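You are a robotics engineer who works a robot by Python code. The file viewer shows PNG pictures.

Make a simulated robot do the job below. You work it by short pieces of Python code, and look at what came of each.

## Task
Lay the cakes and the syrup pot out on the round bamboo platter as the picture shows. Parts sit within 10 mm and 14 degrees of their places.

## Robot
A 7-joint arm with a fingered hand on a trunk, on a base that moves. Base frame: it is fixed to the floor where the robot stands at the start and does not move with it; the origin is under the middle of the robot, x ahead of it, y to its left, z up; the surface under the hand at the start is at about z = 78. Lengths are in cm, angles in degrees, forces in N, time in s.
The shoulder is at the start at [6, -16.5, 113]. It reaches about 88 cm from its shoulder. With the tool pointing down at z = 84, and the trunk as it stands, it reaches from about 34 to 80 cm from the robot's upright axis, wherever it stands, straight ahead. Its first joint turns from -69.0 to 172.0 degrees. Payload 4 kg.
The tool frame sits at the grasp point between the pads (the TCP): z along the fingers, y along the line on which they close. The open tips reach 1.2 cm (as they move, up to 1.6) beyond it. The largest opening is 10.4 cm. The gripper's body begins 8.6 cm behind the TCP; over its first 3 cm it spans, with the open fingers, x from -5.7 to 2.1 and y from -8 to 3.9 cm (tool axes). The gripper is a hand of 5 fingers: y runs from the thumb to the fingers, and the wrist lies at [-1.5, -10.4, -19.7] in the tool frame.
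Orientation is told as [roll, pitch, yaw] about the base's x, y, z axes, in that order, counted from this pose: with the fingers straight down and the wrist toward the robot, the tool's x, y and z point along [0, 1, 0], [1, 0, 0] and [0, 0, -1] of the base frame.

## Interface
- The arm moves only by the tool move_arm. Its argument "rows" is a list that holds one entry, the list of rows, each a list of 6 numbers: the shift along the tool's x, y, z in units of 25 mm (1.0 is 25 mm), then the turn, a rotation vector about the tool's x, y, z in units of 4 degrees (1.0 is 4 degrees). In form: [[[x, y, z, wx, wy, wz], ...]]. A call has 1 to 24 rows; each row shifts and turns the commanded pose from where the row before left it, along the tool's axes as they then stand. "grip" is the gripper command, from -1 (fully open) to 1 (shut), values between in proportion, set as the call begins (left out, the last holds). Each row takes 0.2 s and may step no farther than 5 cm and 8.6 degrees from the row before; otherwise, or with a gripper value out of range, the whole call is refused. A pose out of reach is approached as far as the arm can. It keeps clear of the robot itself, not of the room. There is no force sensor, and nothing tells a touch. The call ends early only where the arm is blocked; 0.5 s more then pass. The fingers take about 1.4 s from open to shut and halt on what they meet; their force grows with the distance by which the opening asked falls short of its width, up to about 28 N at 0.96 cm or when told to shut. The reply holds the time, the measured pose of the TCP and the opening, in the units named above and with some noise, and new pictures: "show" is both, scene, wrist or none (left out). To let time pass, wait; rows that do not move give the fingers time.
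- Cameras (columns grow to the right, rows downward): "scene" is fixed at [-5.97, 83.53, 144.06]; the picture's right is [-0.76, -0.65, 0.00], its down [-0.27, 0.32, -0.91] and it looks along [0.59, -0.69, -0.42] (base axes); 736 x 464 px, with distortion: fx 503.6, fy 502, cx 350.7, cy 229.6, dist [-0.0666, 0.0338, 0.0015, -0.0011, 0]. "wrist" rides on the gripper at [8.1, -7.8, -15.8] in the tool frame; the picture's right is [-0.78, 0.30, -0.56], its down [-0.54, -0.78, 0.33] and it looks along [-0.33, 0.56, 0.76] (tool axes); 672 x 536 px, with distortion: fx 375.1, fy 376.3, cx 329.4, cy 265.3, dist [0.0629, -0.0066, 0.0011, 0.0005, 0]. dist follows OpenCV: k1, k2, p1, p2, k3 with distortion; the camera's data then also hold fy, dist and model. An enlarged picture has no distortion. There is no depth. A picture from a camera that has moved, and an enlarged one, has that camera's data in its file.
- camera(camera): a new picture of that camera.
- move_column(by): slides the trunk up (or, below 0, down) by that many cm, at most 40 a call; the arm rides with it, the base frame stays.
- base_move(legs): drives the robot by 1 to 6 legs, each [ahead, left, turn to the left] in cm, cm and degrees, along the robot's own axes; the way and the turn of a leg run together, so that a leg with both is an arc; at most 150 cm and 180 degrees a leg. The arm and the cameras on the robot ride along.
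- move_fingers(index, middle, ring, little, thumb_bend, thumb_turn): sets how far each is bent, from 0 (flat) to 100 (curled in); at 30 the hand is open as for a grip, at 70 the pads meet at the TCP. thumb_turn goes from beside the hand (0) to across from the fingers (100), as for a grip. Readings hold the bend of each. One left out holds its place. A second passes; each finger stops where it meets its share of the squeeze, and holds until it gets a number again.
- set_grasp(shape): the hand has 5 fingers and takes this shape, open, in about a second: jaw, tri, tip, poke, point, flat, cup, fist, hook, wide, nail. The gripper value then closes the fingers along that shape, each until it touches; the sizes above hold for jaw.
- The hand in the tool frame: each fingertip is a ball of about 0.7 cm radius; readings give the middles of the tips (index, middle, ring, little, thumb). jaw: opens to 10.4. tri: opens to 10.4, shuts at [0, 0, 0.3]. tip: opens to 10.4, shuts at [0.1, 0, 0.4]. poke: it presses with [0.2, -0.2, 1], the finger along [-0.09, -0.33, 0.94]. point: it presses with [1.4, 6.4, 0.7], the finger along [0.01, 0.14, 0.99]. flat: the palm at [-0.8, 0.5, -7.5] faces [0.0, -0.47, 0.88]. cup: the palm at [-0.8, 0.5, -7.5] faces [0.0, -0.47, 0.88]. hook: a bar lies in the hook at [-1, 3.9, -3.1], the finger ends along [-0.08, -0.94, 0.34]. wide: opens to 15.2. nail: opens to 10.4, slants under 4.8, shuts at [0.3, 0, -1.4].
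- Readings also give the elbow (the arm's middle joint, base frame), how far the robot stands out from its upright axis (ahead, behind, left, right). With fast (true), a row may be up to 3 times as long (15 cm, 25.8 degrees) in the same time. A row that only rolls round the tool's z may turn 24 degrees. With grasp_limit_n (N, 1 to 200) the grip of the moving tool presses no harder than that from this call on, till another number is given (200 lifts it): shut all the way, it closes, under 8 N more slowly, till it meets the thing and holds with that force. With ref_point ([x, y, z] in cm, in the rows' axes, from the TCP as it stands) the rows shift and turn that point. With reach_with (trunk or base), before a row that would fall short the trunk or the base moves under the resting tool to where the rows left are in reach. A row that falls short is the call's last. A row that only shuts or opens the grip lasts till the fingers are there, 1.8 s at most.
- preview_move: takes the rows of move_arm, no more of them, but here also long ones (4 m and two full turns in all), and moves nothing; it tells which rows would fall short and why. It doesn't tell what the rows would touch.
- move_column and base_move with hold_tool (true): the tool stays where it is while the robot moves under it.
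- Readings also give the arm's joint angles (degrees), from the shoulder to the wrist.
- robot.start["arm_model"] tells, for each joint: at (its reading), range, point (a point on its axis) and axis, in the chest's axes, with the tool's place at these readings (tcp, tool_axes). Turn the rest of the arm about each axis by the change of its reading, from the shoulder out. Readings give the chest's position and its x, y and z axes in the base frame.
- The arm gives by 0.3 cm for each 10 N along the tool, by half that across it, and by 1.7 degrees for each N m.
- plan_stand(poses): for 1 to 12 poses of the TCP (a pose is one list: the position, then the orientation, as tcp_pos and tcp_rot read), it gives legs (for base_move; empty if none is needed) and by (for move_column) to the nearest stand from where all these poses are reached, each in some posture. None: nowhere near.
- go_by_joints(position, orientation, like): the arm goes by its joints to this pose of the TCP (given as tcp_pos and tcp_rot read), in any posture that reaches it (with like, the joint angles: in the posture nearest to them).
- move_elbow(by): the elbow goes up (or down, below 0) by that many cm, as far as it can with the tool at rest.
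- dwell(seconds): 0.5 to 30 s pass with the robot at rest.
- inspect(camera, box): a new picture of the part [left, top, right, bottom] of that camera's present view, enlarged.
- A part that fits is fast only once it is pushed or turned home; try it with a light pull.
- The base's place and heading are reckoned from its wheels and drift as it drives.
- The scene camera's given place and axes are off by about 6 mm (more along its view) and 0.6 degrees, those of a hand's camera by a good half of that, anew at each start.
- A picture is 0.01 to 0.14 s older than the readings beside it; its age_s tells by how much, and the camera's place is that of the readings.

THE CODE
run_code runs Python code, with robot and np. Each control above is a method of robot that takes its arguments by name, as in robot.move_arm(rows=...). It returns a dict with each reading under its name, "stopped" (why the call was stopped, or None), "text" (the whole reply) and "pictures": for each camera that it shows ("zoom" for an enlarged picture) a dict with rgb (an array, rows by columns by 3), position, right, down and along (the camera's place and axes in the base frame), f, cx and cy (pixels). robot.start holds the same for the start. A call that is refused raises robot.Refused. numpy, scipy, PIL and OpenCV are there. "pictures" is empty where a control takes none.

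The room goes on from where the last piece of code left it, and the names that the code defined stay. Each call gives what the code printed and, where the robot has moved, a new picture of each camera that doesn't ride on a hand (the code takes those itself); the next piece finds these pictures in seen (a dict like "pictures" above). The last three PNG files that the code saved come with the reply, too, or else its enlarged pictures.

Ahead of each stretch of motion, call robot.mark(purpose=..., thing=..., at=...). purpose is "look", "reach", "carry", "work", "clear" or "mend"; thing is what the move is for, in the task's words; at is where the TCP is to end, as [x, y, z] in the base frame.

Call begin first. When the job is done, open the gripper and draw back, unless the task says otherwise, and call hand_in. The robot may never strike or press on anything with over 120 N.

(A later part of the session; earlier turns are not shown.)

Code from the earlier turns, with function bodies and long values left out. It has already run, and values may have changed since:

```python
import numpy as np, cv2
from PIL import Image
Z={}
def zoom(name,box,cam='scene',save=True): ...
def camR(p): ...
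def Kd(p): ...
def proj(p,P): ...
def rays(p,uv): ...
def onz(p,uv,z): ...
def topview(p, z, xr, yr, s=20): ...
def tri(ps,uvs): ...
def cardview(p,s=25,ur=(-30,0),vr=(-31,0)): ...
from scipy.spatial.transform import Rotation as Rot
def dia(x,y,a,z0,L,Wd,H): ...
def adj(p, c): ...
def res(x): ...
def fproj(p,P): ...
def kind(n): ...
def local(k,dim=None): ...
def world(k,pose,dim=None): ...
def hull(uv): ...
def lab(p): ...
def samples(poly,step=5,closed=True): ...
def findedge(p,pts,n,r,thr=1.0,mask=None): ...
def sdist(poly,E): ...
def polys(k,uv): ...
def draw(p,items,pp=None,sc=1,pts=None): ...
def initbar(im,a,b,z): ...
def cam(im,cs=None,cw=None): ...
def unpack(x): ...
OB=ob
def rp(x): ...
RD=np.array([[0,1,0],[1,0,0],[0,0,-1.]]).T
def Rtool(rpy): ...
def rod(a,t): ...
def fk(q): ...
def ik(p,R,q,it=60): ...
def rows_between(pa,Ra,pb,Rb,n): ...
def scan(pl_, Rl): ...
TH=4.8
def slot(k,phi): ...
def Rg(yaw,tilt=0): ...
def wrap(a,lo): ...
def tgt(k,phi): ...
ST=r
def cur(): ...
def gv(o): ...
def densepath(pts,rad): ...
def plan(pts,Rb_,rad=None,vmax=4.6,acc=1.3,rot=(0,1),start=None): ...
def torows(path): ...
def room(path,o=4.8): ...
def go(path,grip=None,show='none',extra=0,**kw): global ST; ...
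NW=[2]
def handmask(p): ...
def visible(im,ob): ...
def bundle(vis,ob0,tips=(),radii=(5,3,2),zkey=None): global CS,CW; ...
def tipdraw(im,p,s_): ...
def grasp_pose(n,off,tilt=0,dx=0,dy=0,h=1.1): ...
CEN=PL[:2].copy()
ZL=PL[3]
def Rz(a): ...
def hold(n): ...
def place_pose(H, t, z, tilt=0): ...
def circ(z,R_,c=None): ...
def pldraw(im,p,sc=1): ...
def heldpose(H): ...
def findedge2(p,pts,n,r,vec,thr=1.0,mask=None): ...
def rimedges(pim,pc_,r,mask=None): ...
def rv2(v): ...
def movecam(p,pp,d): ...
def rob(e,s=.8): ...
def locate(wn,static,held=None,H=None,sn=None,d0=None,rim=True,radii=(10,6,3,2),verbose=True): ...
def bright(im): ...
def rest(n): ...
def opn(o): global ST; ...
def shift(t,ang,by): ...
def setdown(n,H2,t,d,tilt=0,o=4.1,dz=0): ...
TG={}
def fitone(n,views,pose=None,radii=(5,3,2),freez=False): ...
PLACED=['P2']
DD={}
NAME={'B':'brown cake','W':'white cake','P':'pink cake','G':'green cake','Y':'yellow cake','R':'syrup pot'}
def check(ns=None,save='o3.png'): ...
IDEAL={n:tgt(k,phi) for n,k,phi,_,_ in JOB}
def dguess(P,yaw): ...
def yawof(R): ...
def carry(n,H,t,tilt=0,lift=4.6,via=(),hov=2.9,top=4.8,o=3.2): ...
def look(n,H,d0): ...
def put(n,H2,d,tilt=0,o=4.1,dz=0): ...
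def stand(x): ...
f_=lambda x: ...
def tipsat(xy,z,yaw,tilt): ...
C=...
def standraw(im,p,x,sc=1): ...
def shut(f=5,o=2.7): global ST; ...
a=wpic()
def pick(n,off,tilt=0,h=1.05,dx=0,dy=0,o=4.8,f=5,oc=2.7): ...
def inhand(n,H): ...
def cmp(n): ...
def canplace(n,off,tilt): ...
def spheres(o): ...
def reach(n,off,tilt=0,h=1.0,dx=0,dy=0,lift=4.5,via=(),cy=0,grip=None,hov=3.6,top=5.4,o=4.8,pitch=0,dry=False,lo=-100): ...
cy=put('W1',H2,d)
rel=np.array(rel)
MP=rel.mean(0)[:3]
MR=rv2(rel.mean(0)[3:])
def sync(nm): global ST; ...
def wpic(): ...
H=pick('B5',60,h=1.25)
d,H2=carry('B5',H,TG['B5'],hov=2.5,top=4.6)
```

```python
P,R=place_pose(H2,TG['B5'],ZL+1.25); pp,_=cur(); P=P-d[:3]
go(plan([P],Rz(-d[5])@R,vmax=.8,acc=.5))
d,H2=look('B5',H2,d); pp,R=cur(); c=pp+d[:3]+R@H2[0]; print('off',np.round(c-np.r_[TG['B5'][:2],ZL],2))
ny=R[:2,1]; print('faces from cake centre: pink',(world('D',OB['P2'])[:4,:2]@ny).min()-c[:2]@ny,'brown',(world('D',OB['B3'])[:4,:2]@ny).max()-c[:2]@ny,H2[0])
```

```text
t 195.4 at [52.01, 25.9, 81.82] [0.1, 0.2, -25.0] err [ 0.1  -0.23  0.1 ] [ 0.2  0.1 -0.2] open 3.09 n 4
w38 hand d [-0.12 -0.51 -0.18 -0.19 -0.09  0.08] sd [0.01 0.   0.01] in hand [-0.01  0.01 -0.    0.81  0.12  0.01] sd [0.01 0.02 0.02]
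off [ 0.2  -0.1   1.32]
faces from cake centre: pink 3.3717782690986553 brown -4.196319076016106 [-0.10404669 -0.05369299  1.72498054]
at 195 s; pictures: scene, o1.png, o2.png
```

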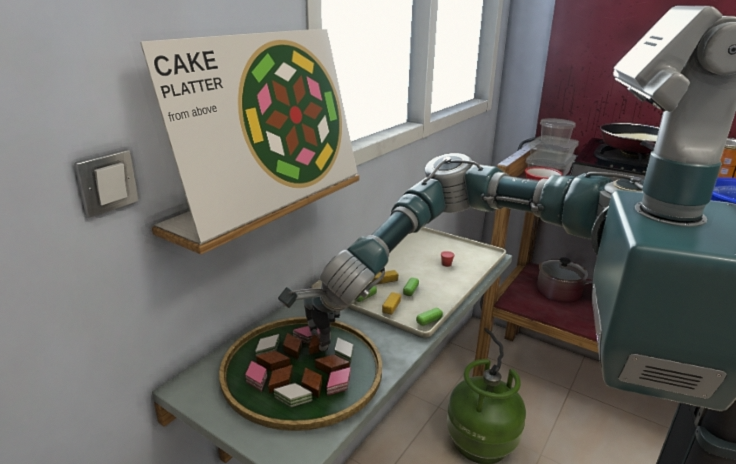

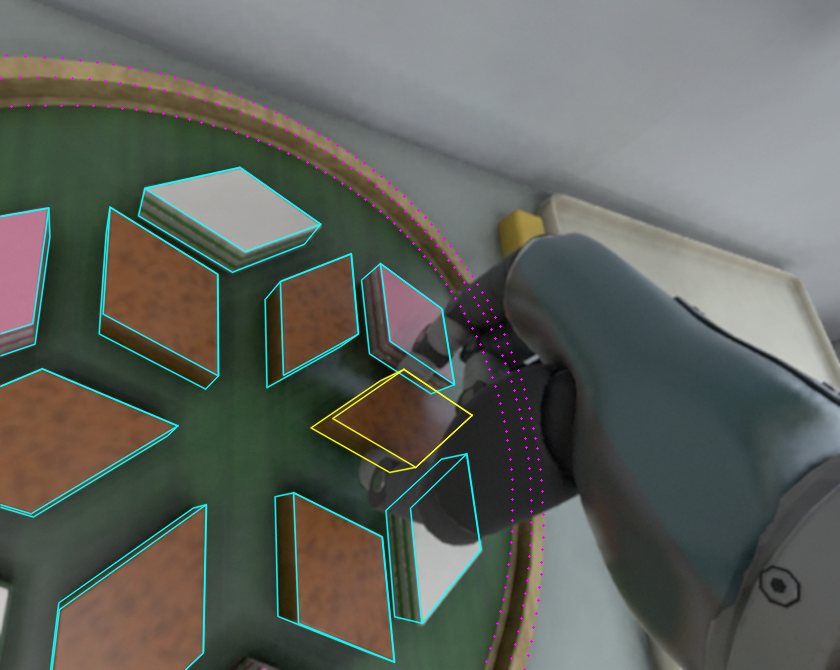

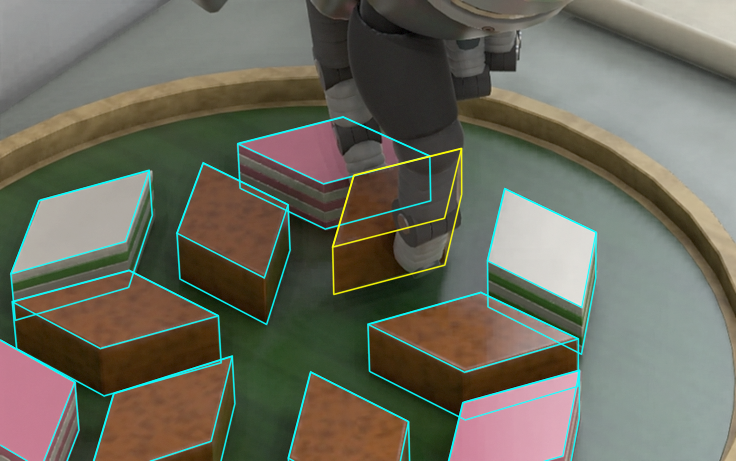

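```python
P,R=place_pose(H2,TG['B5'],ZL); P=P-d[:3]; pp,_=cur()
go(plan([np.r_[P[:2],pp[2]-.3],P],Rz(-d[5])@R,rad=[(.2,.3)],vmax=.6,acc=.4,rot=(0,.6)))
d,H2=look('B5',H2,d); pp,R=cur(); c=pp+d[:3]+R@H2[0]; print('off',np.round(c-np.r_[TG['B5'][:2],ZL],2))
print('faces from cake centre: pink',(world('D',OB['P2'])[:4,:2]@ny).min()-c[:2]@ny,'brown',(world('D',OB['B3'])[:4,:2]@ny).max()-c[:2]@ny,H2[0])
def feas(xy,yaw,tl,o):
    Pq,Rq=tipsat(xy,ZL+1.0,yaw,tl); pp,R=cur()
    t=robot.preview_move(rows=[rows_between(pp,R,Pq+[0,0,4],Rq,20)+rows_between(Pq+[0,0,4],Rq,Pq,Rq,2)])['text'].split('\n')[0]
    rm=room([(Pq+[0,0,3.6],Rq)],o)
    return ('ok ' if t.startswith('every') else 'J'+(t.split('joint ')[1][0] if 'joint ' in t else '?')+' ')+'%4.1f/%4.1f'%rm
tls=(-30,-20,-10,0,10,20,30); print(' '*12,'  '.join('%12d'%t for t in tls))
for nm,xy,yaw in [(n,OB[n][:2],wrap(OB[n][2],-130)) for n in ('Y1','Y2','Y3','G1','G2','G3')]+[('Y2',OB['Y2'][:2],59),('G3',OB['G3'][:2],74)]+[('L%d'%ph,slot('L',ph)+[.2,.5],wrap(ph+TH+90,-100)) for ph in (30,90,150,210,270,330)]:
    print('%5s %5d '%(nm,yaw),'  '.join(feas(xy,yaw,t,7.5) for t in tls))
```

```text
t 196.5 at [51.88, 26.02, 80.42] [-0.3, -0.3, -24.6] err [ 0.06 -0.08 -0.23] [-0.4 -0.1  0.3] open 3.09 n 4
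w39 hand d [-0.18 -0.45  0.04 -0.36 -0.12  0.02] sd [0.01 0.   0.01] in hand [ 0.04 -0.05 -0.04 -0.14  0.47  0.23] sd [0.01 0.02 0.03]
off [-0.08  0.07  0.05]
faces from cake centre: pink 3.703768359554438 brown -3.8643289855603236 [-0.05363103 -0.09802746  1.68798977]
                      -30           -20           -10             0            10            20            30
   Y1     1  ok  1.4/ 3.2  ok  1.4/ 2.3  ok  1.4/ 1.9  ok  1.5/ 2.0  ok  1.5/ 2.5  ok  1.6/ 3.6  ok  1.6/ 4.4
   Y2  -121  J3 -7.3/ 4.6  ok -5.6/ 2.6  ok -3.5/ 1.0  ok -1.1/ 0.3  ok  1.4/ 0.7  ok  4.1/ 1.9  ok  6.9/ 4.2
   Y3   -72  ok  4.7/ 2.3  ok  6.8/ 2.6  ok  9.3/ 4.7  ok 12.1/ 5.8  ok 15.2/ 5.8  ok 18.5/ 7.5  ok 19.6/10.2
   G1   -96  ok -6.5/ 2.1  ok -4.4/ 0.9  ok -1.9/ 0.2  ok  0.9/ 0.2  ok  4.0/ 1.6  ok  7.3/ 3.8  ok 10.6/ 3.7
   G2   -72  ok  4.7/ 2.3  ok  6.8/ 2.5  ok  9.3/ 4.6  ok 12.1/ 5.8  ok 15.2/ 5.9  ok 18.4/ 7.8  ok 19.6/10.6
   G3  -105  ok 10.3/ 4.2  ok 12.2/ 5.6  ok 14.6/ 8.1  ok 17.3/ 8.0  ok 20.3/ 9.4  ok 23.4/11.7  ok 26.6/14.6
   Y2    59  J3 10.1/16.5  J3  9.2/15.8  J7  8.3/15.9  J7  7.3/16.7  J7  6.1/17.2  J7  5.0/17.3  J7  4.1/18.0
   G3    74  ok 28.2/22.3  ok 27.1/21.1  J7 26.0/20.3  J7 24.8/19.7  J7 23.4/17.9  J7 21.7/16.7  J7 18.8/16.4
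  L30   -55  J? -4.8/ 3.2  J? -3.0/ 1.2  J? -0.8/ 0.2  J?  1.7/ 0.2  ok  4.1/ 1.9  ok  4.3/ 3.8  ok  4.5/ 3.7
  L90     4  ok 11.9/12.1  ok 11.9/11.2  ok 11.9/11.0  ok 11.9/10.9  ok 11.9/11.1  ok 11.9/11.6  ok 11.9/12.3
 L150    64  ok 25.2/20.2  ok 24.2/19.2  ok 23.2/17.6  ok 22.1/14.7  ok 20.8/12.0  ok 19.7/ 9.8  ok 18.4/ 8.6
 L210   -55  ok 16.2/ 9.6  ok 18.0/11.6  ok 20.2/11.4  ok 22.7/12.2  ok 25.1/14.0  ok 25.3/16.4  ok 25.5/19.2
 L270     4  ok 11.9/11.6  ok 11.9/11.1  ok 11.9/10.9  ok 11.9/10.8  ok 11.9/11.0  ok 11.9/11.5  ok 11.9/12.3
 L330    64  ok  4.2/ 4.9  ok  3.2/ 2.2  J7  2.2/ 0.3  J7  1.1/ 0.2  J7 -0.2/ 0.7  J7 -1.3/ 1.9  J7 -2.6/ 3.6
at 196 s; pictures: scene, o1.png, o2.png
```

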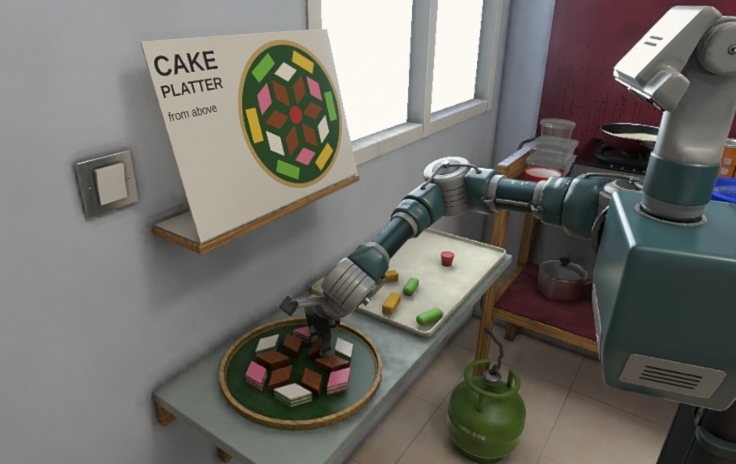

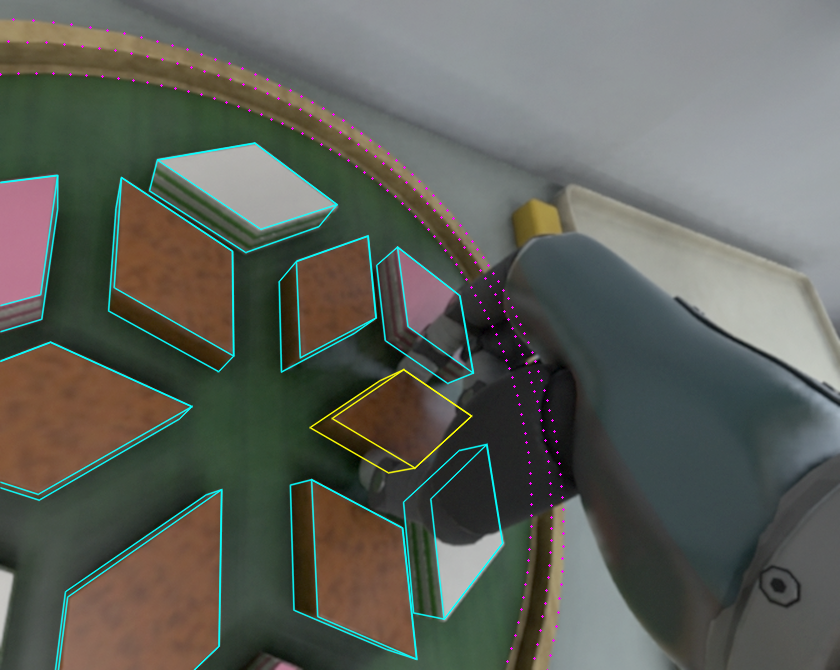

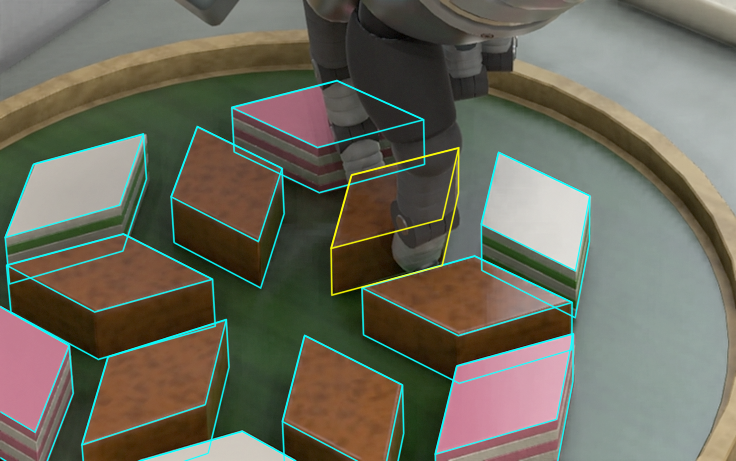

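```python
OB['B5']=np.r_[c[:2],IDEAL['B5'][2],ZL]; opn(3.75); PLACED.append('B5')
IDEAL.update({'Y1':tgt('L',330),'Y3':tgt('L',90),'Y2':tgt('L',210),'G1':tgt('L',30),'G2':tgt('L',270),'G3':tgt('L',150),'R':np.r_[CEN,0]})
pp,R=cur(); robot.mark(purpose='clear',thing='brown cake',at=[float(v) for v in pp+[0,0,2.2]])
go(plan([pp+[0,0,2.2]],R,vmax=1.3,acc=.7))
P,R=grasp_pose('Y1',0,-25,h=1.05); pp,_=cur()
path=plan([pp+[.5,-.5,1.3],P+[-1.5,1,4.1],P+[0,0,3.3]],R,rad=[(.8,3),(3,1.2)],rot=(.08,.92),acc=1.5)
S=spheres(7.5); print(room(path,7.5),'low',min(((p+S[:,:3]@R_.T)[:,2]-S[:,3]).min() for p,R_ in path)-ZL)
pv=robot.preview_move(rows=[torows(path)])['text'].split('\n')[0]; assert pv.startswith('every'),pv
assert room(path,7.5)[0]>1 and room(path,7.5)[1]>1.5
robot.mark(purpose='reach',thing='yellow cake',at=[float(v) for v in P])
go(path,grip=gv(7.6)); a=wpic()
d,_,im,_=locate(a,OB,rim=True,radii=(12,7,4,2),d0=np.array([-.15,-.3,0,0,0,0])); DD['Y1']=d
pc_=movecam(cam(a),np.array(Z[a]['st']['tcp_pos']),d); g=fitone('Y1',[(Z[a],pc_,handmask(Z[a]),1)],freez=True); print('refit',np.round(g-OB['Y1'],2),ST['fingertips'])
Image.fromarray(bright(im)).save('o1.png'); check()
```

```text
open t 197.8 open 3.72 tips [0.02 2.6  0.38] [ 0.07 -2.63  0.28] [51.9, 26.0, 80.46] None
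t 199.1 at [51.74, 25.99, 82.76] [-0.2, -0.3, -24.6] err [-0.16 -0.01  0.1 ] [0. 0. 0.] open 3.78 n 4
(np.float64(1.4), np.float64(3.2)) low 2.8892202137350296
t 201.4 at [63.34, 13.42, 83.02] [-25.1, 0.1, 1.2] err [-0.07 -0.18 -0.02] [-0.1  0.1 -0.1] open 7.69 n 9
w40 hand d [-0.12 -0.25  0.06  0.02  0.16 -0.04] sd [0.02 0.03 0.04] 
refit [ 0.03 -0.03  0.07  0.01] [[-0.03, 4.51, 0.39], [-0.88, -0.41, -4.75], [-2.55, -0.66, -5.49], [-3.59, -0.8, -6.25], [-0.09, -4.62, 0.27]]
P2 from ideal [ 0.26 -0.06  0.28] |0.27|
B4 from ideal [-0.01 -0.02 -0.51] |0.02|
W2 from ideal [-0.04  0.2   1.65] |0.21|
B6 from ideal [-0.06  0.02  0.16] |0.06|
P3 from ideal [-0.07  0.07 -0.85] |0.10|
B2 from ideal [0.12 0.07 2.47] |0.14|
W3 from ideal [ 0.03 -0.19 -0.5 ] |0.19|
B1 from ideal [-0.26  0.28  0.46] |0.38|
P1 from ideal [ 0.09 -0.14 -1.37] |0.16|
B3 from ideal [-0.18 -0.2   0.2 ] |0.27|
W1 from ideal [ 0.12 -0.04 -1.36] |0.13|
B5 from ideal [-0.23  0.06  0.66] |0.24|
at 201 s; pictures: scene, o1.png, o3.png
```

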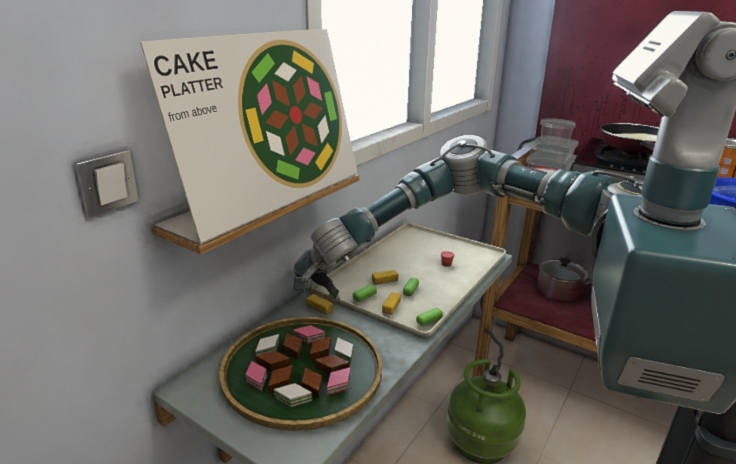

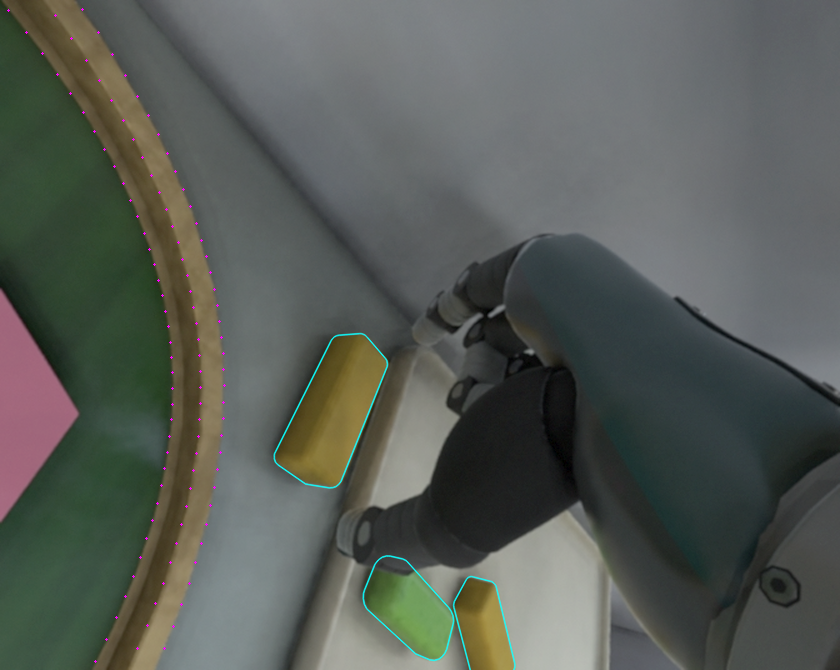

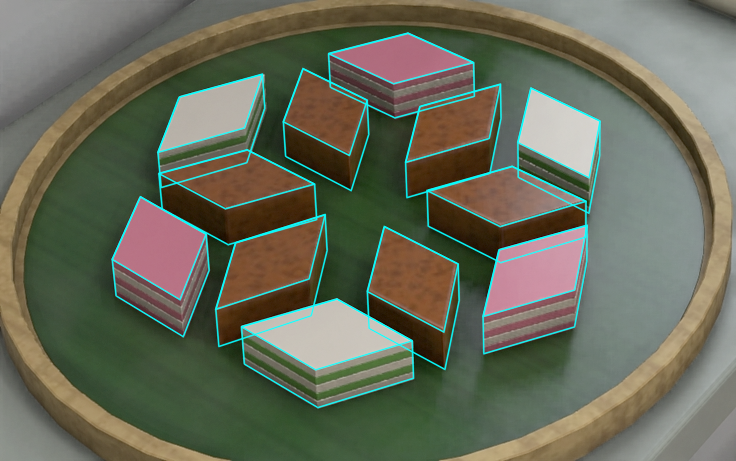

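```python
def carry(n,H,t,tilt=0,lift=4.6,via=(),hov=2.9,top=4.8,o=3.2,vert=2.4,rot=(4,-3),yawlo=-110):
    P,R=place_pose(H,t,ZL,tilt); d0=dguess(P,yawof(R)); P=P-d0[:3]; pp,_=cur()
    path=plan([pp+[0,0,lift],*via,P+[0,0,top],P+[0,0,hov]],R,rad=[(lift-vert,7)]+[(10,10)]*len(via)+[(7,top-hov)],rot=rot)
    rm=room(path,o); print('room',rm); assert rm[0]>.7 and rm[1]>1.2
    pv=robot.preview_move(rows=[torows(path)[:24]])['text'].split('\n')[0]; assert pv.startswith('every'),pv
    robot.mark(purpose='carry',thing=NAME[n[0]],at=[float(v) for v in P])
    go(path); print('joints',ST['joint angles'])
    return look(n,H,d0)
H=pick('Y1',0,tilt=-25,h=1.12,o=7.6,oc=5.85); TG['Y1']=IDEAL['Y1']; print(H)
d,H2=carry('Y1',H,TG['Y1'],tilt=-25,lift=3.8,top=3.4,hov=2.6,o=6.5,rot=(3,-1)); print(H2[0],ST['fingertips'])
```

```text
t 202.8 at [63.45, 14.23, 79.7] [-25.0, 0.1, 1.2] err [-0.07  0.38 -0.05] [-0.   0.1 -0.2] open 7.69 n 5
shut t 203.9 open 6.34 tips [0.02 3.96 0.32] [-0.05 -3.79  0.37] gap 7.75 None
(array([0.14599012, 0.115     , 1.53621443]), array([[ 0.0017748 ,  0.90630635, -0.42261762],
       [ 0.99999463, -0.00277213, -0.00174533],
       [-0.00275335, -0.42261225, -0.90630641]]))
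room (np.float64(1.6), np.float64(3.4))
t 207.1 at [61.62, 26.47, 82.74] [-25.0, -0.4, 65.1] err [ 0.03 -0.1  -0.05] [ 0.4 -0.2  0.5] open 6.26 n 14
joints [94.4, 36.2, -117.2, 89.2, -129.8, 35.9, -152.1]
w41 hand d [ 0.05 -0.19  0.07  0.28  0.03  0.29] sd [0.01 0.01 0.01] in hand [ 0.11 -0.07  0.08 -0.11 -6.73  0.04] sd [0.02 0.01 0.04]
[0.15110287 0.04758264 1.6622756 ] [[-0.01, 3.85, 0.41], [-0.92, -0.29, -5.71], [-2.51, -0.55, -6.43], [-3.71, -0.57, -6.91], [-0.05, -3.79, 0.37]]
at 207 s; pictures: scene, o1.png, o2.png
```

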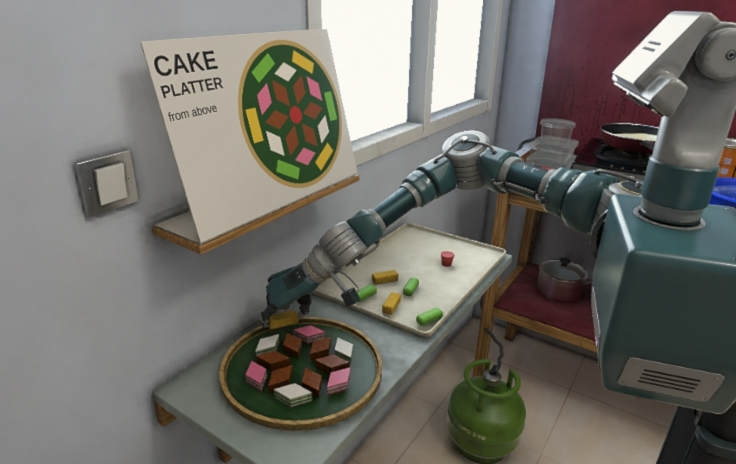

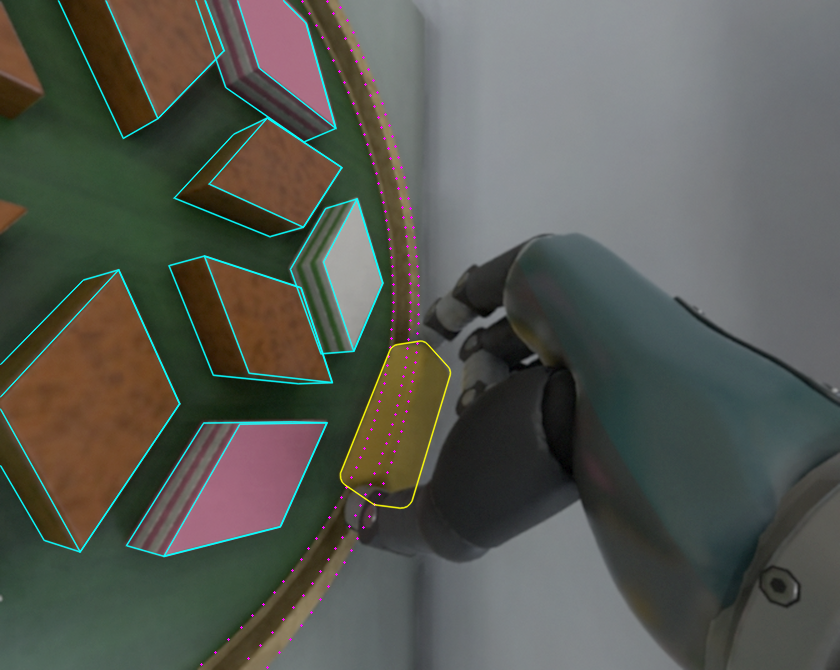

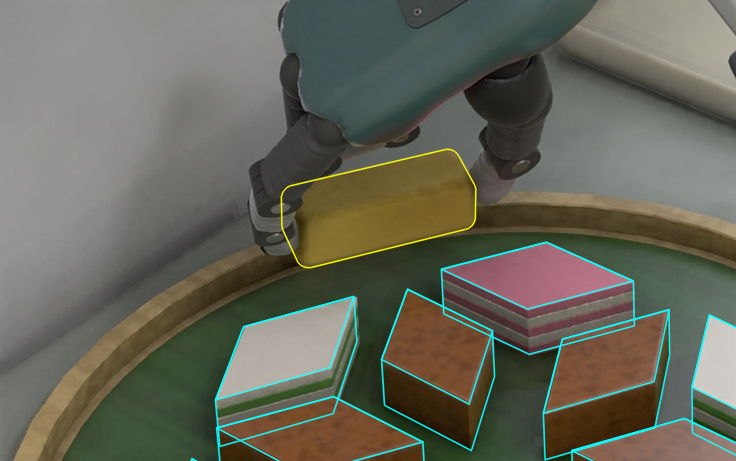

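```python
p12=movecam(cam('w12'),np.array(Z['w12']['st']['tcp_pos']),DD['B6'])
zoom('tE',[395,295,460,340],save=False)
def grid(im,xr,yr,s):
    im=bright(im)
    for x_ in range(xr[0],xr[1]+1): cv2.line(im,(0,int((xr[1]-x_)*s)),(8,int((xr[1]-x_)*s)),(255,0,0),1); cv2.putText(im,str(x_),(10,int((xr[1]-x_)*s)+4),0,.35,(255,0,0))
    g=OB['G3']; u=np.array([np.cos(np.radians(g[2])),np.sin(np.radians(g[2]))])
    f=lambda q:(int((yr[1]-q[1])*s),int((xr[1]-q[0])*s))
    cv2.polylines(im,[np.array([f(q) for q in hull(world('G',g)[:,:2])])],True,(0,255,255),1)
    for sg in (1,-1): cv2.circle(im,f(g[:2]+sg*u*4.5),int(.8*s),(255,255,0),1)
    return im
xr,yr=(35,46),(-7,10)
Image.fromarray(np.vstack([grid(topview(q,79.9,xr,yr,40),xr,yr,40) for q in (p12,cam('tE'))])).save('o1.png')
```

```text
at 207 s; pictures: o1.png
```

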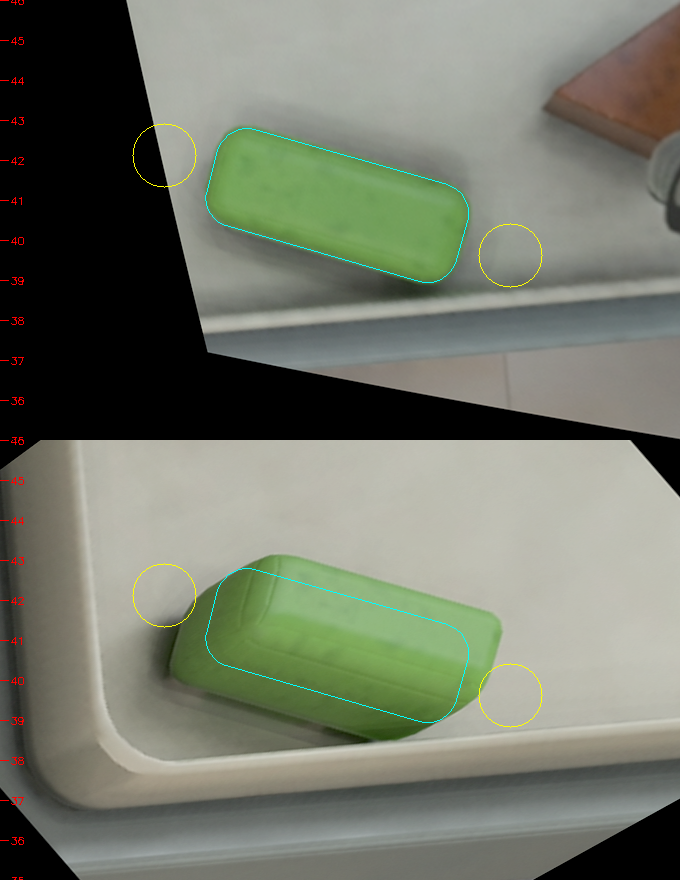

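```python
def grasp_pose(n,off,tilt=0,dx=0,dy=0,h=1.1):
    g=OB[n]; yaw=wrap(g[2]+off,YLO); R=Rg(yaw,tilt); Rf=Rg(yaw)
    return np.array([g[0],g[1],g[3]+h])+Rf@[dx,dy,0]-R@[0,0,.4],R
YLO=-100
P,R=place_pose(H2,TG['Y1'],ZL,-25); s_=robot.preview_move(rows=[torows(plan([P-d[:3]],R))])['text'].split('\n')[0]; print(s_); assert s_.startswith('every')
cy=put('Y1',H2,d,tilt=-25,o=7.3,dz=.05)
d=reach('G3',3,tilt=-25,cy=cy,lift=3.9,h=1.1,dx=-.12,dy=.12,o=7.4,top=4.8,hov=3.4); check()
```

```text
every row is in reach
t 208.6 at [61.53, 26.57, 80.33] [-24.6, 0.1, 64.4] err [-0.08  0.16  0.03] [0.1 0.4 0.1] open 6.26 n 5
bottom z 0.08 off [-0.09  0.16]
open t 210.1 open 7.37 tips [-0.02  4.27  0.34] [ 0.01 -4.38  0.24] [61.59, 26.54, 80.32] None
room (np.float64(4.3), np.float64(4.3))
Traceback (most recent call last):
  File "code66", line 8, in <module>
    d=reach('G3',3,tilt=-25,cy=cy,lift=3.9,h=1.1,dx=-.12,dy=.12,o=7.4,top=4.8,hov=3.4); check()
  File "code52", line 10, in reach
    assert rm[0]>.5 and rm[1]>1.2; assert pv.startswith('every'),pv
                                          ~~~~~~~~~~~~~^^^^^^^^^
AssertionError: would fall short: row 10, 11, 12 (row 10: joint 3, 7 at its end (1 is at the shoulder); short by 1.6 cm and 1.0 degrees; another posture of the arm reaches the last pose; with reach_with the robot looks for a place from which the rows are in reach)
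at 210 s; pictures: scene
```

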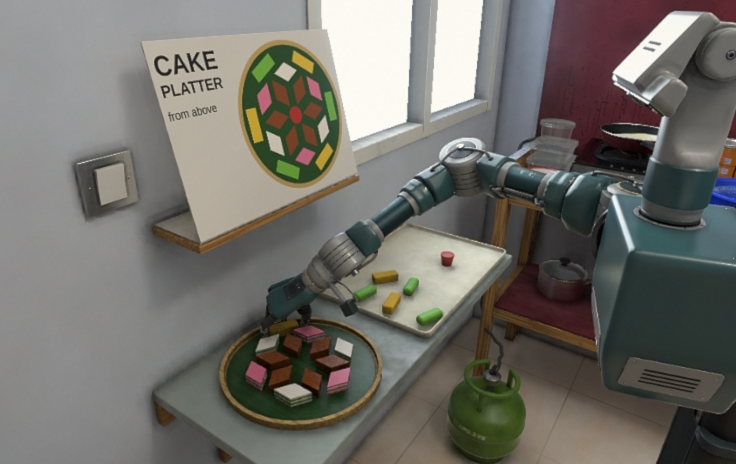

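```python
for off,tl in [(0,-20),(0,-25),(0,-30),(0,-36),(3,-32),(-3,-25)]:
    print(off,tl,end=' '); reach('G3',off,tilt=tl,cy=cy,lift=3.9,h=1.1,dx=-.25,dy=.12,o=7.4,top=4.8,hov=3.4,dry=True)
YLO=-130
for off,tl in [(0,0),(0,12),(0,20)]:
    print(off,tl,end=' '); reach('G3',off,tilt=tl,cy=cy,lift=3.9,h=1.1,o=7.4,top=4.8,hov=3.4,dry=True)
for tl in (0,-10):
    print('Y3',tl,end=' '); reach('Y3',0,tilt=tl,cy=cy,lift=3.9,h=1.1,o=7.4,top=4.8,hov=3.4,dry=True)
```

```text
0 -20 room (np.float64(4.3), np.float64(4.3))
would fall short: row 10, 11, 12 (row 10: joint 3, 7 at its end (1 is at the shoulder); short by 1.8 cm and 1.0 degrees; another posture of the arm reaches the last pose; with reach_with the robot looks for a place from which the rows are in reach) 14
0 -25 room (np.float64(4.3), np.float64(4.3))
would fall short: row 11, 12 (row 11: joint 3, 7 at its end (1 is at the shoulder); short by 2.9 cm and 1.0 degrees; another posture of the arm reaches the last pose; with reach_with the robot looks for a place from which the rows are in reach) 14
0 -30 room (np.float64(4.3), np.float64(4.3))
every row is in reach 14
0 -36 room (np.float64(4.3), np.float64(4.3))
every row is in reach 14
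3 -32 room (np.float64(4.3), np.float64(4.3))
would fall short: row 11, 12 (row 11: joint 7 at its end (1 is at the shoulder); short by 2.7 cm and 1.0 degrees; another posture of the arm reaches the last pose; with reach_with the robot looks for a place from which the rows are in reach) 14
-3 -25 room (np.float64(4.3), np.float64(4.3))
would fall short: row 11 (row 11: joint 7 at its end (1 is at the shoulder); short by 1.8 cm and 0.0 degrees; another posture of the arm reaches the last pose; with reach_with the robot looks for a place from which the rows are in reach) 14
0 0 room (np.float64(4.3), np.float64(4.4))
every row is in reach 29
0 12 room (np.float64(4.3), np.float64(4.4))
every row is in reach 29
0 20 room (np.float64(4.3), np.float64(4.4))
every row is in reach 29
Y3 0 room (np.float64(4.3), np.float64(4.2))
every row is in reach 25
Y3 -10 room (np.float64(4.3), np.float64(3.2))
every row is in reach 25
at 210 s; pictures: scene
```

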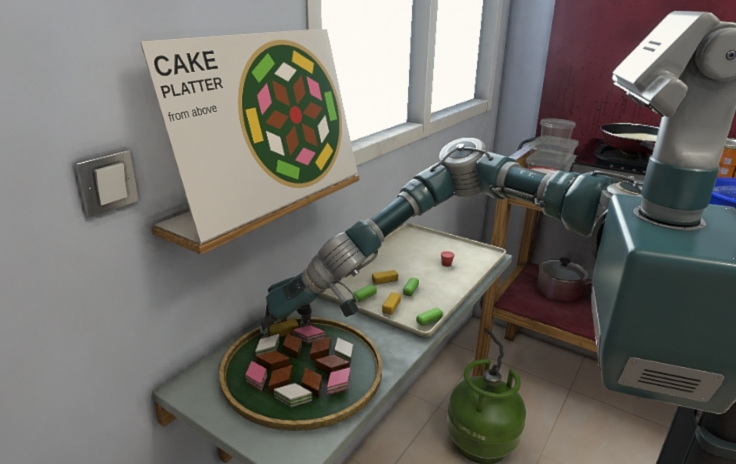

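```python
YLO=-100; TL=-35
P,R=grasp_pose('G3',0,TL,-.2,.12,1.1); pp,R0_=cur(); Pq,Rq=tipsat(IDEAL['G3'][:2]+[0,.5],ZL+1.1,64.8,TL)
rows=rows_between(pp,R0_,P+[0,0,4.5],R,9)+rows_between(P+[0,0,4.5],R,P+[.4,-.4,-.2],R,3)+rows_between(P+[.4,-.4,-.2],R,P+[0,0,4.5],R,2)+rows_between(P+[0,0,4.5],R,Pq+[0,0,4],Rq,8)+rows_between(Pq+[0,0,4],Rq,Pq,Rq,2)
s_=robot.preview_move(rows=[rows])['text'].split('\n')[0]; print(s_); assert s_.startswith('every')
S=spheres(7.4); C=P+S[:,:3]@R.T; print(np.round(C[:,2]-S[:,3]-78.76,1))
d=reach('G3',0,tilt=TL,cy=cy,lift=3.9,h=1.1,dx=-.2,dy=.12,o=7.4,top=4.8,hov=3.4); print(ST['joint angles'],ST['elbow']); check()
```

```text
would fall short: row 12, 15, 16, 17 (row 12: joint 3, 5 at its end (1 is at the shoulder); short by 0.9 cm and 0.0 degrees; another posture of the arm reaches the last pose; with reach_with the robot looks for a place from which the rows are in reach)
Traceback (most recent call last):
  File "code68", line 5, in <module>
    s_=robot.preview_move(rows=[rows])['text'].split('\n')[0]; print(s_); assert s_.startswith('every')
                                                                                 ~~~~~~~~~~~~~^^^^^^^^^
AssertionError
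at 210 s; pictures: scene
```

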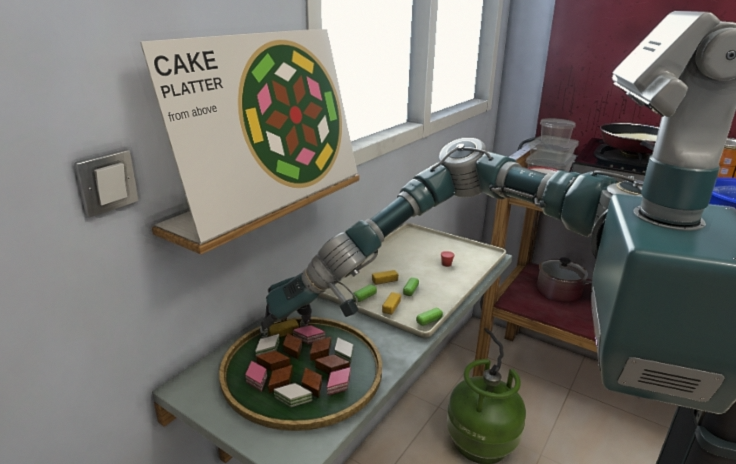

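```python
_plan=plan
def plan(pts,Rb_,**kw):
    path=_plan(pts,Rb_,**kw)
    if len(path)-1>22:   # keep a long turn within one call
        k=np.linspace(0,len(path)-1,23); P=np.array([p for p,_ in path])
        from scipy.spatial.transform import Slerp
        sl=Slerp(np.arange(len(path)),Rot.from_matrix([R for _,R in path]))
        path=[(np.array([np.interp(t,np.arange(len(path)),P[:,i]) for i in range(3)]),sl(t).as_matrix()) for t in k]
    return path
_go=go
def go(path,**kw):
    rows=np.array(torows(path))
    if np.linalg.norm(rows[:,:3],axis=1).max()*2.5>4.95 or np.linalg.norm(rows[:,3:],axis=1).max()*4>8.5: kw['fast']=True
    return _go(path,**kw)
YLO=-130
d=reach('Y3',0,tilt=0,cy=cy,lift=3.9,h=1.1,o=7.4,top=4.8,hov=3.4,via=[np.array([54,17,84.6])]); print(ST['joint angles'],ST['elbow']); check()
```

```text
room (np.float64(4.3), np.float64(4.5))
t 214.9 at [50.5, 2.53, 83.83] [0.2, -0.2, -73.0] err [-0.07 -0.12  0.17] [-0.1 -0.2 -0. ] open 7.38 n 22
w42 hand d [-0.29 -0.1   0.13 -0.31 -0.12 -0.01] sd [0.02 0.02 0.02] 
Y3 refit [-0.02  0.02  0.03  0.  ]
[88.9, 54.0, -105.2, 107.5, -115.6, 106.6, -32.3] [35.7, -16.75, 112.33]
P2 from ideal [ 0.26 -0.05  0.24] |0.26|
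B4 from ideal [ 0.   -0.03 -0.6 ] |0.03|
W2 from ideal [-0.04  0.18  1.15] |0.18|
B6 from ideal [-0.06  0.02  0.19] |0.07|
P3 from ideal [-0.09  0.07 -0.58] |0.12|
B2 from ideal [0.12 0.07 2.5 ] |0.14|
W3 from ideal [ 0.03 -0.19 -0.56] |0.19|
B1 from ideal [-0.27  0.29  0.54] |0.39|
P1 from ideal [ 0.09 -0.14 -1.37] |0.16|
B3 from ideal [-0.19 -0.21 -0.17] |0.28|
W1 from ideal [ 0.12 -0.04 -1.41] |0.13|
B5 from ideal [-0.24  0.08  0.71] |0.26|
Y1 from ideal [-0.01  0.05  0.16] |0.05|
at 215 s; pictures: scene, o1.png, o3.png
```

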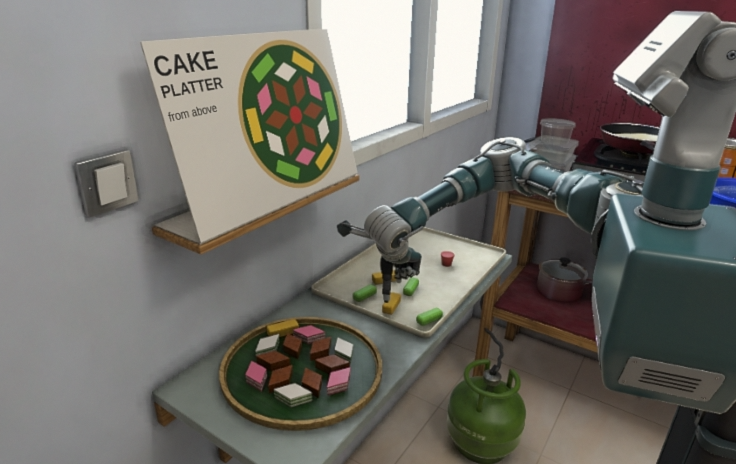

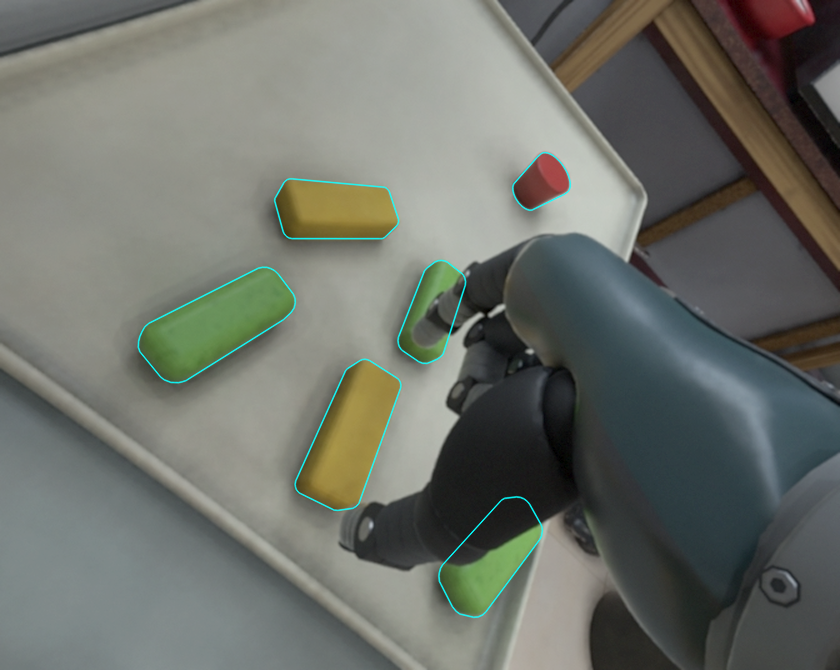

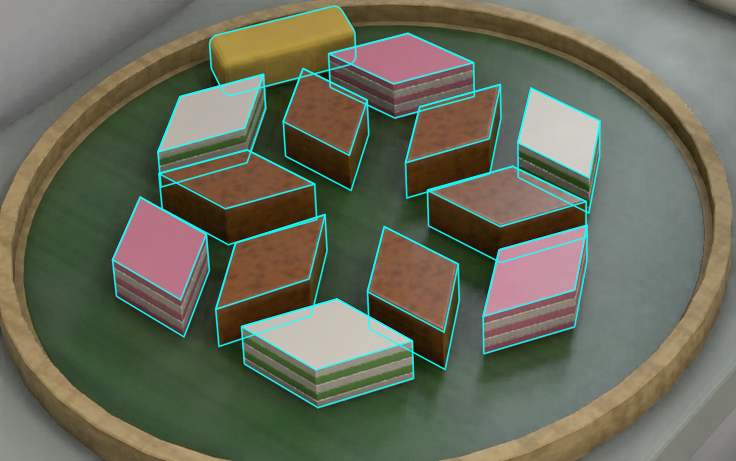

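```python
H=pick('Y3',0,h=1.12,o=7.5,oc=5.85); TG['Y3']=IDEAL['Y3']
d,H2=carry('Y3',H,TG['Y3'],lift=4.4,top=4.4,hov=2.7,o=6.5); print(H2[0],ST['fingertips'])
```

```text
t 216.3 at [50.79, 2.89, 80.12] [0.0, -0.2, -73.0] err [-0.05  0.12 -0.03] [-0.2 -0.1 -0.1] open 7.57 n 5
shut t 217.6 open 6.27 tips [0.   3.71 0.39] [ 0.   -3.94  0.31] gap 7.65 None
room (np.float64(11.8), np.float64(5.3))
t 221.4 at [50.37, 43.77, 83.1] [0.1, 0.2, 4.6] err [0.02 0.14 0.18] [ 0.1  0.2 -0.1] open 6.25 n 17
joints [90.7, 5.8, -108.2, 77.9, -124.1, 74.2, -81.4]
w43 hand d [ 0.06 -0.72 -0.14  0.01 -0.35 -0.15] sd [0.02 0.02 0.04] in hand [ 0.02 -0.04 -0.02  0.2  -0.26 -0.15] sd [0.03 0.05 0.07]
[ 0.04613494 -0.12524595  1.45191005] [[0.0, 3.71, 0.39], [-0.87, -0.36, -5.68], [-2.47, -0.51, -6.4], [-3.61, -0.61, -6.97], [0.0, -3.94, 0.31]]
at 221 s; pictures: scene, o1.png, o2.png
```

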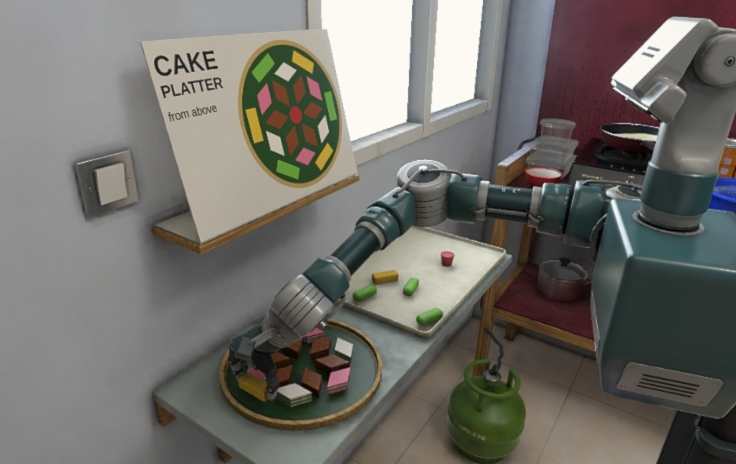

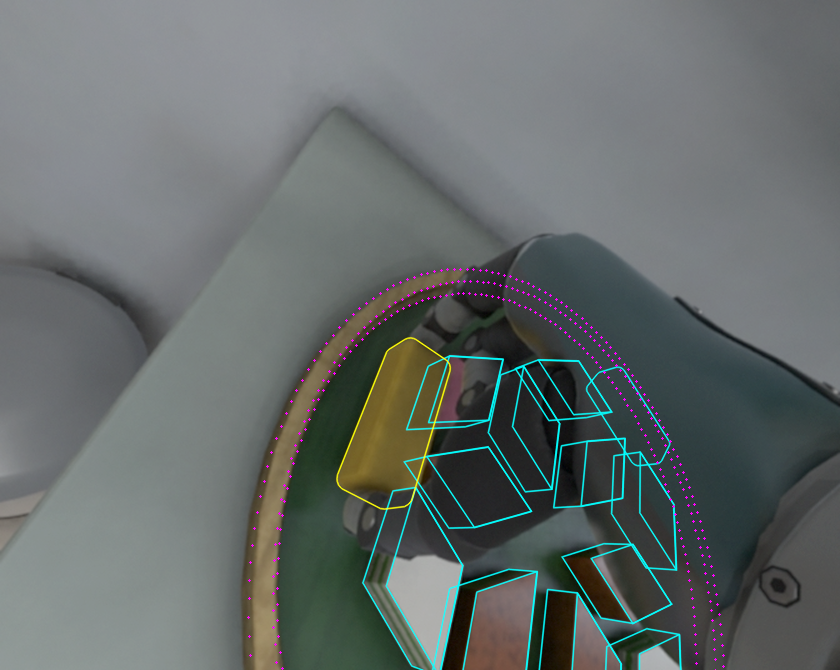

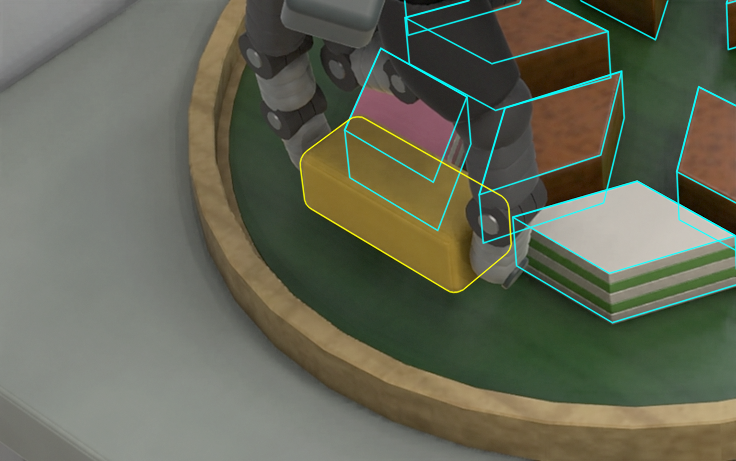

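```python
p42=movecam(cam('w42'),np.array(Z['w42']['st']['tcp_pos']),DD['Y3'])
print('rim inner',np.round(onz(p42,np.array([(5,346),(150,452),(290,560),(400,648)])/1.25,79.9),2).tolist())
cy=put('Y3',H2,d,o=7.3)
d=reach('G1',0,tilt=21,cy=cy,lift=4.3,h=1.05,o=7.4,dy=.1,top=4.5,hov=3.3); print(ST['joint angles'],ST['elbow']); check(['Y1','Y3','W3','P3','B2'])
```

```text
rim inner [[61.53, 9.34, 79.9], [55.88, 8.83, 79.9], [49.22, 8.27, 79.9], [43.16, 7.75, 79.9]]
t 222.8 at [50.22, 43.67, 80.37] [0.2, 0.2, 5.2] err [-0.1  -0.22  0.03] [0.2 0.2 0.5] open 6.25 n 5
bottom z 0.03 off [-0.11 -0.21]
open t 224.1 open 7.38 tips [0.03 4.32 0.4 ] [-0.03 -4.36  0.29] [50.22, 43.66, 80.38] None
room (np.float64(7.6), np.float64(3.0))
t 228.4 at [57.86, 3.16, 83.66] [21.0, 0.1, -96.9] err [-0.05 -0.1   0.18] [ 0.1 -0.  -0.1] open 7.37 n 19
w44 hand d [-0.36  0.07  0.09  0.01 -0.12 -0.03] sd [0.03 0.04 0.09] 
G1 refit [ 0.   -0.02  0.14  0.  ]
[88.6, 46.7, -106.8, 94.8, -118.9, 105.3, -6.4] [37.45, -12.94, 111.95]
Y1 from ideal [-0.01  0.06  0.15] |0.06|
Y3 from ideal [-0.24 -0.11  1.05] |0.27|
W3 from ideal [ 0.03 -0.19 -0.56] |0.19|
P3 from ideal [-0.07  0.05 -0.13] |0.08|
B2 from ideal [0.12 0.07 2.52] |0.14|
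at 228 s; pictures: scene, o1.png, o3.png
```

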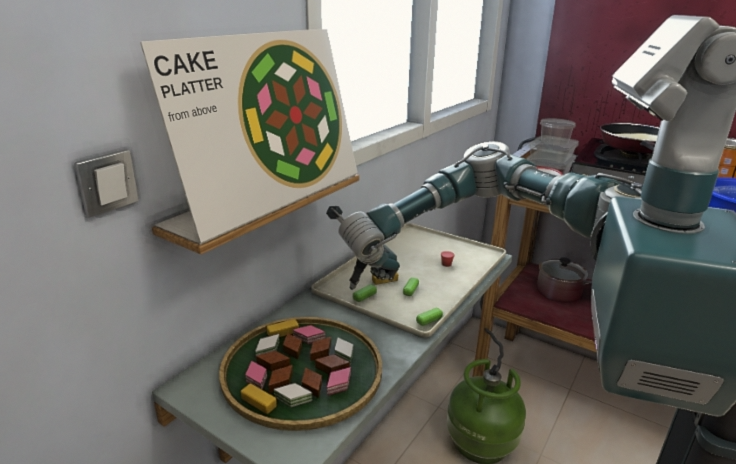

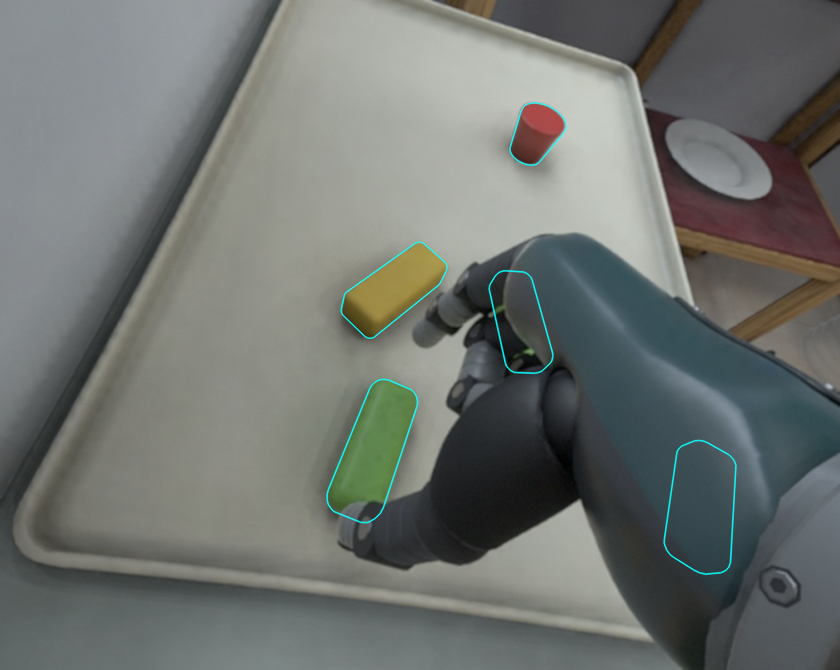

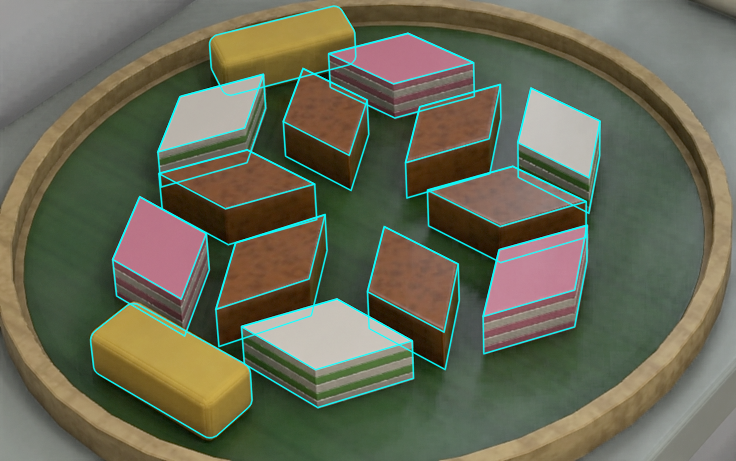

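```python
H=pick('G1',0,tilt=21,h=1.08,o=7.4,dy=.05,oc=5.8); TG['G1']=IDEAL['G1']
def pinchcheck(n):
    a=wpic(); d,_,im,_=locate(a,{k:v for k,v in OB.items() if k not in PLACED and k!=n},d0=DD[n],rim=False,radii=(6,3,2),verbose=False) if len([k for k in OB if k not in PLACED])>2 else (DD[n],0,0,0)
    pp,R=cur(); pc_=movecam(cam(a),pp,d); g=fitone(n,[(Z[a],pc_,handmask(Z[a]),1)]); R=Rz(d[5])@R
    ft=np.array(ST['fingertips']); M=Rz(g[2])
    print('tips in cake frame',[np.round(M.T@(pp+d[:3]+R@ft[i]-[g[0],g[1],g[3]]),2) for i in (0,4)],'moved',np.round(g-OB[n],2))
    zoom('wi',[220,230,420,450],cam='wrist',save=False); Z['wi_'+n]=Z['wi']; Image.fromarray(bright(Z['wi']['rgb'])).save('o3.png')
    return (R.T@(np.array([g[0],g[1],g[3]])-pp-d[:3]),R.T@M)
H=pinchcheck('G1')
```

```text
t 230.0 at [58.23, 3.29, 79.93] [21.0, 0.0, -96.9] err [-0.05  0.08 -0.19] [-0.  -0.  -0.3] open 7.57 n 5
shut t 231.3 open 6.19 tips [-0.05  3.57  0.35] [ 0.   -3.82  0.3 ] gap 7.39 None
tips in cake frame [array([3.82, 0.1 , 0.91]), array([-3.57,  0.13,  0.97])] moved [ 0.05  0.11 -0.34  0.  ]
at 231 s; pictures: scene, o3.png
```

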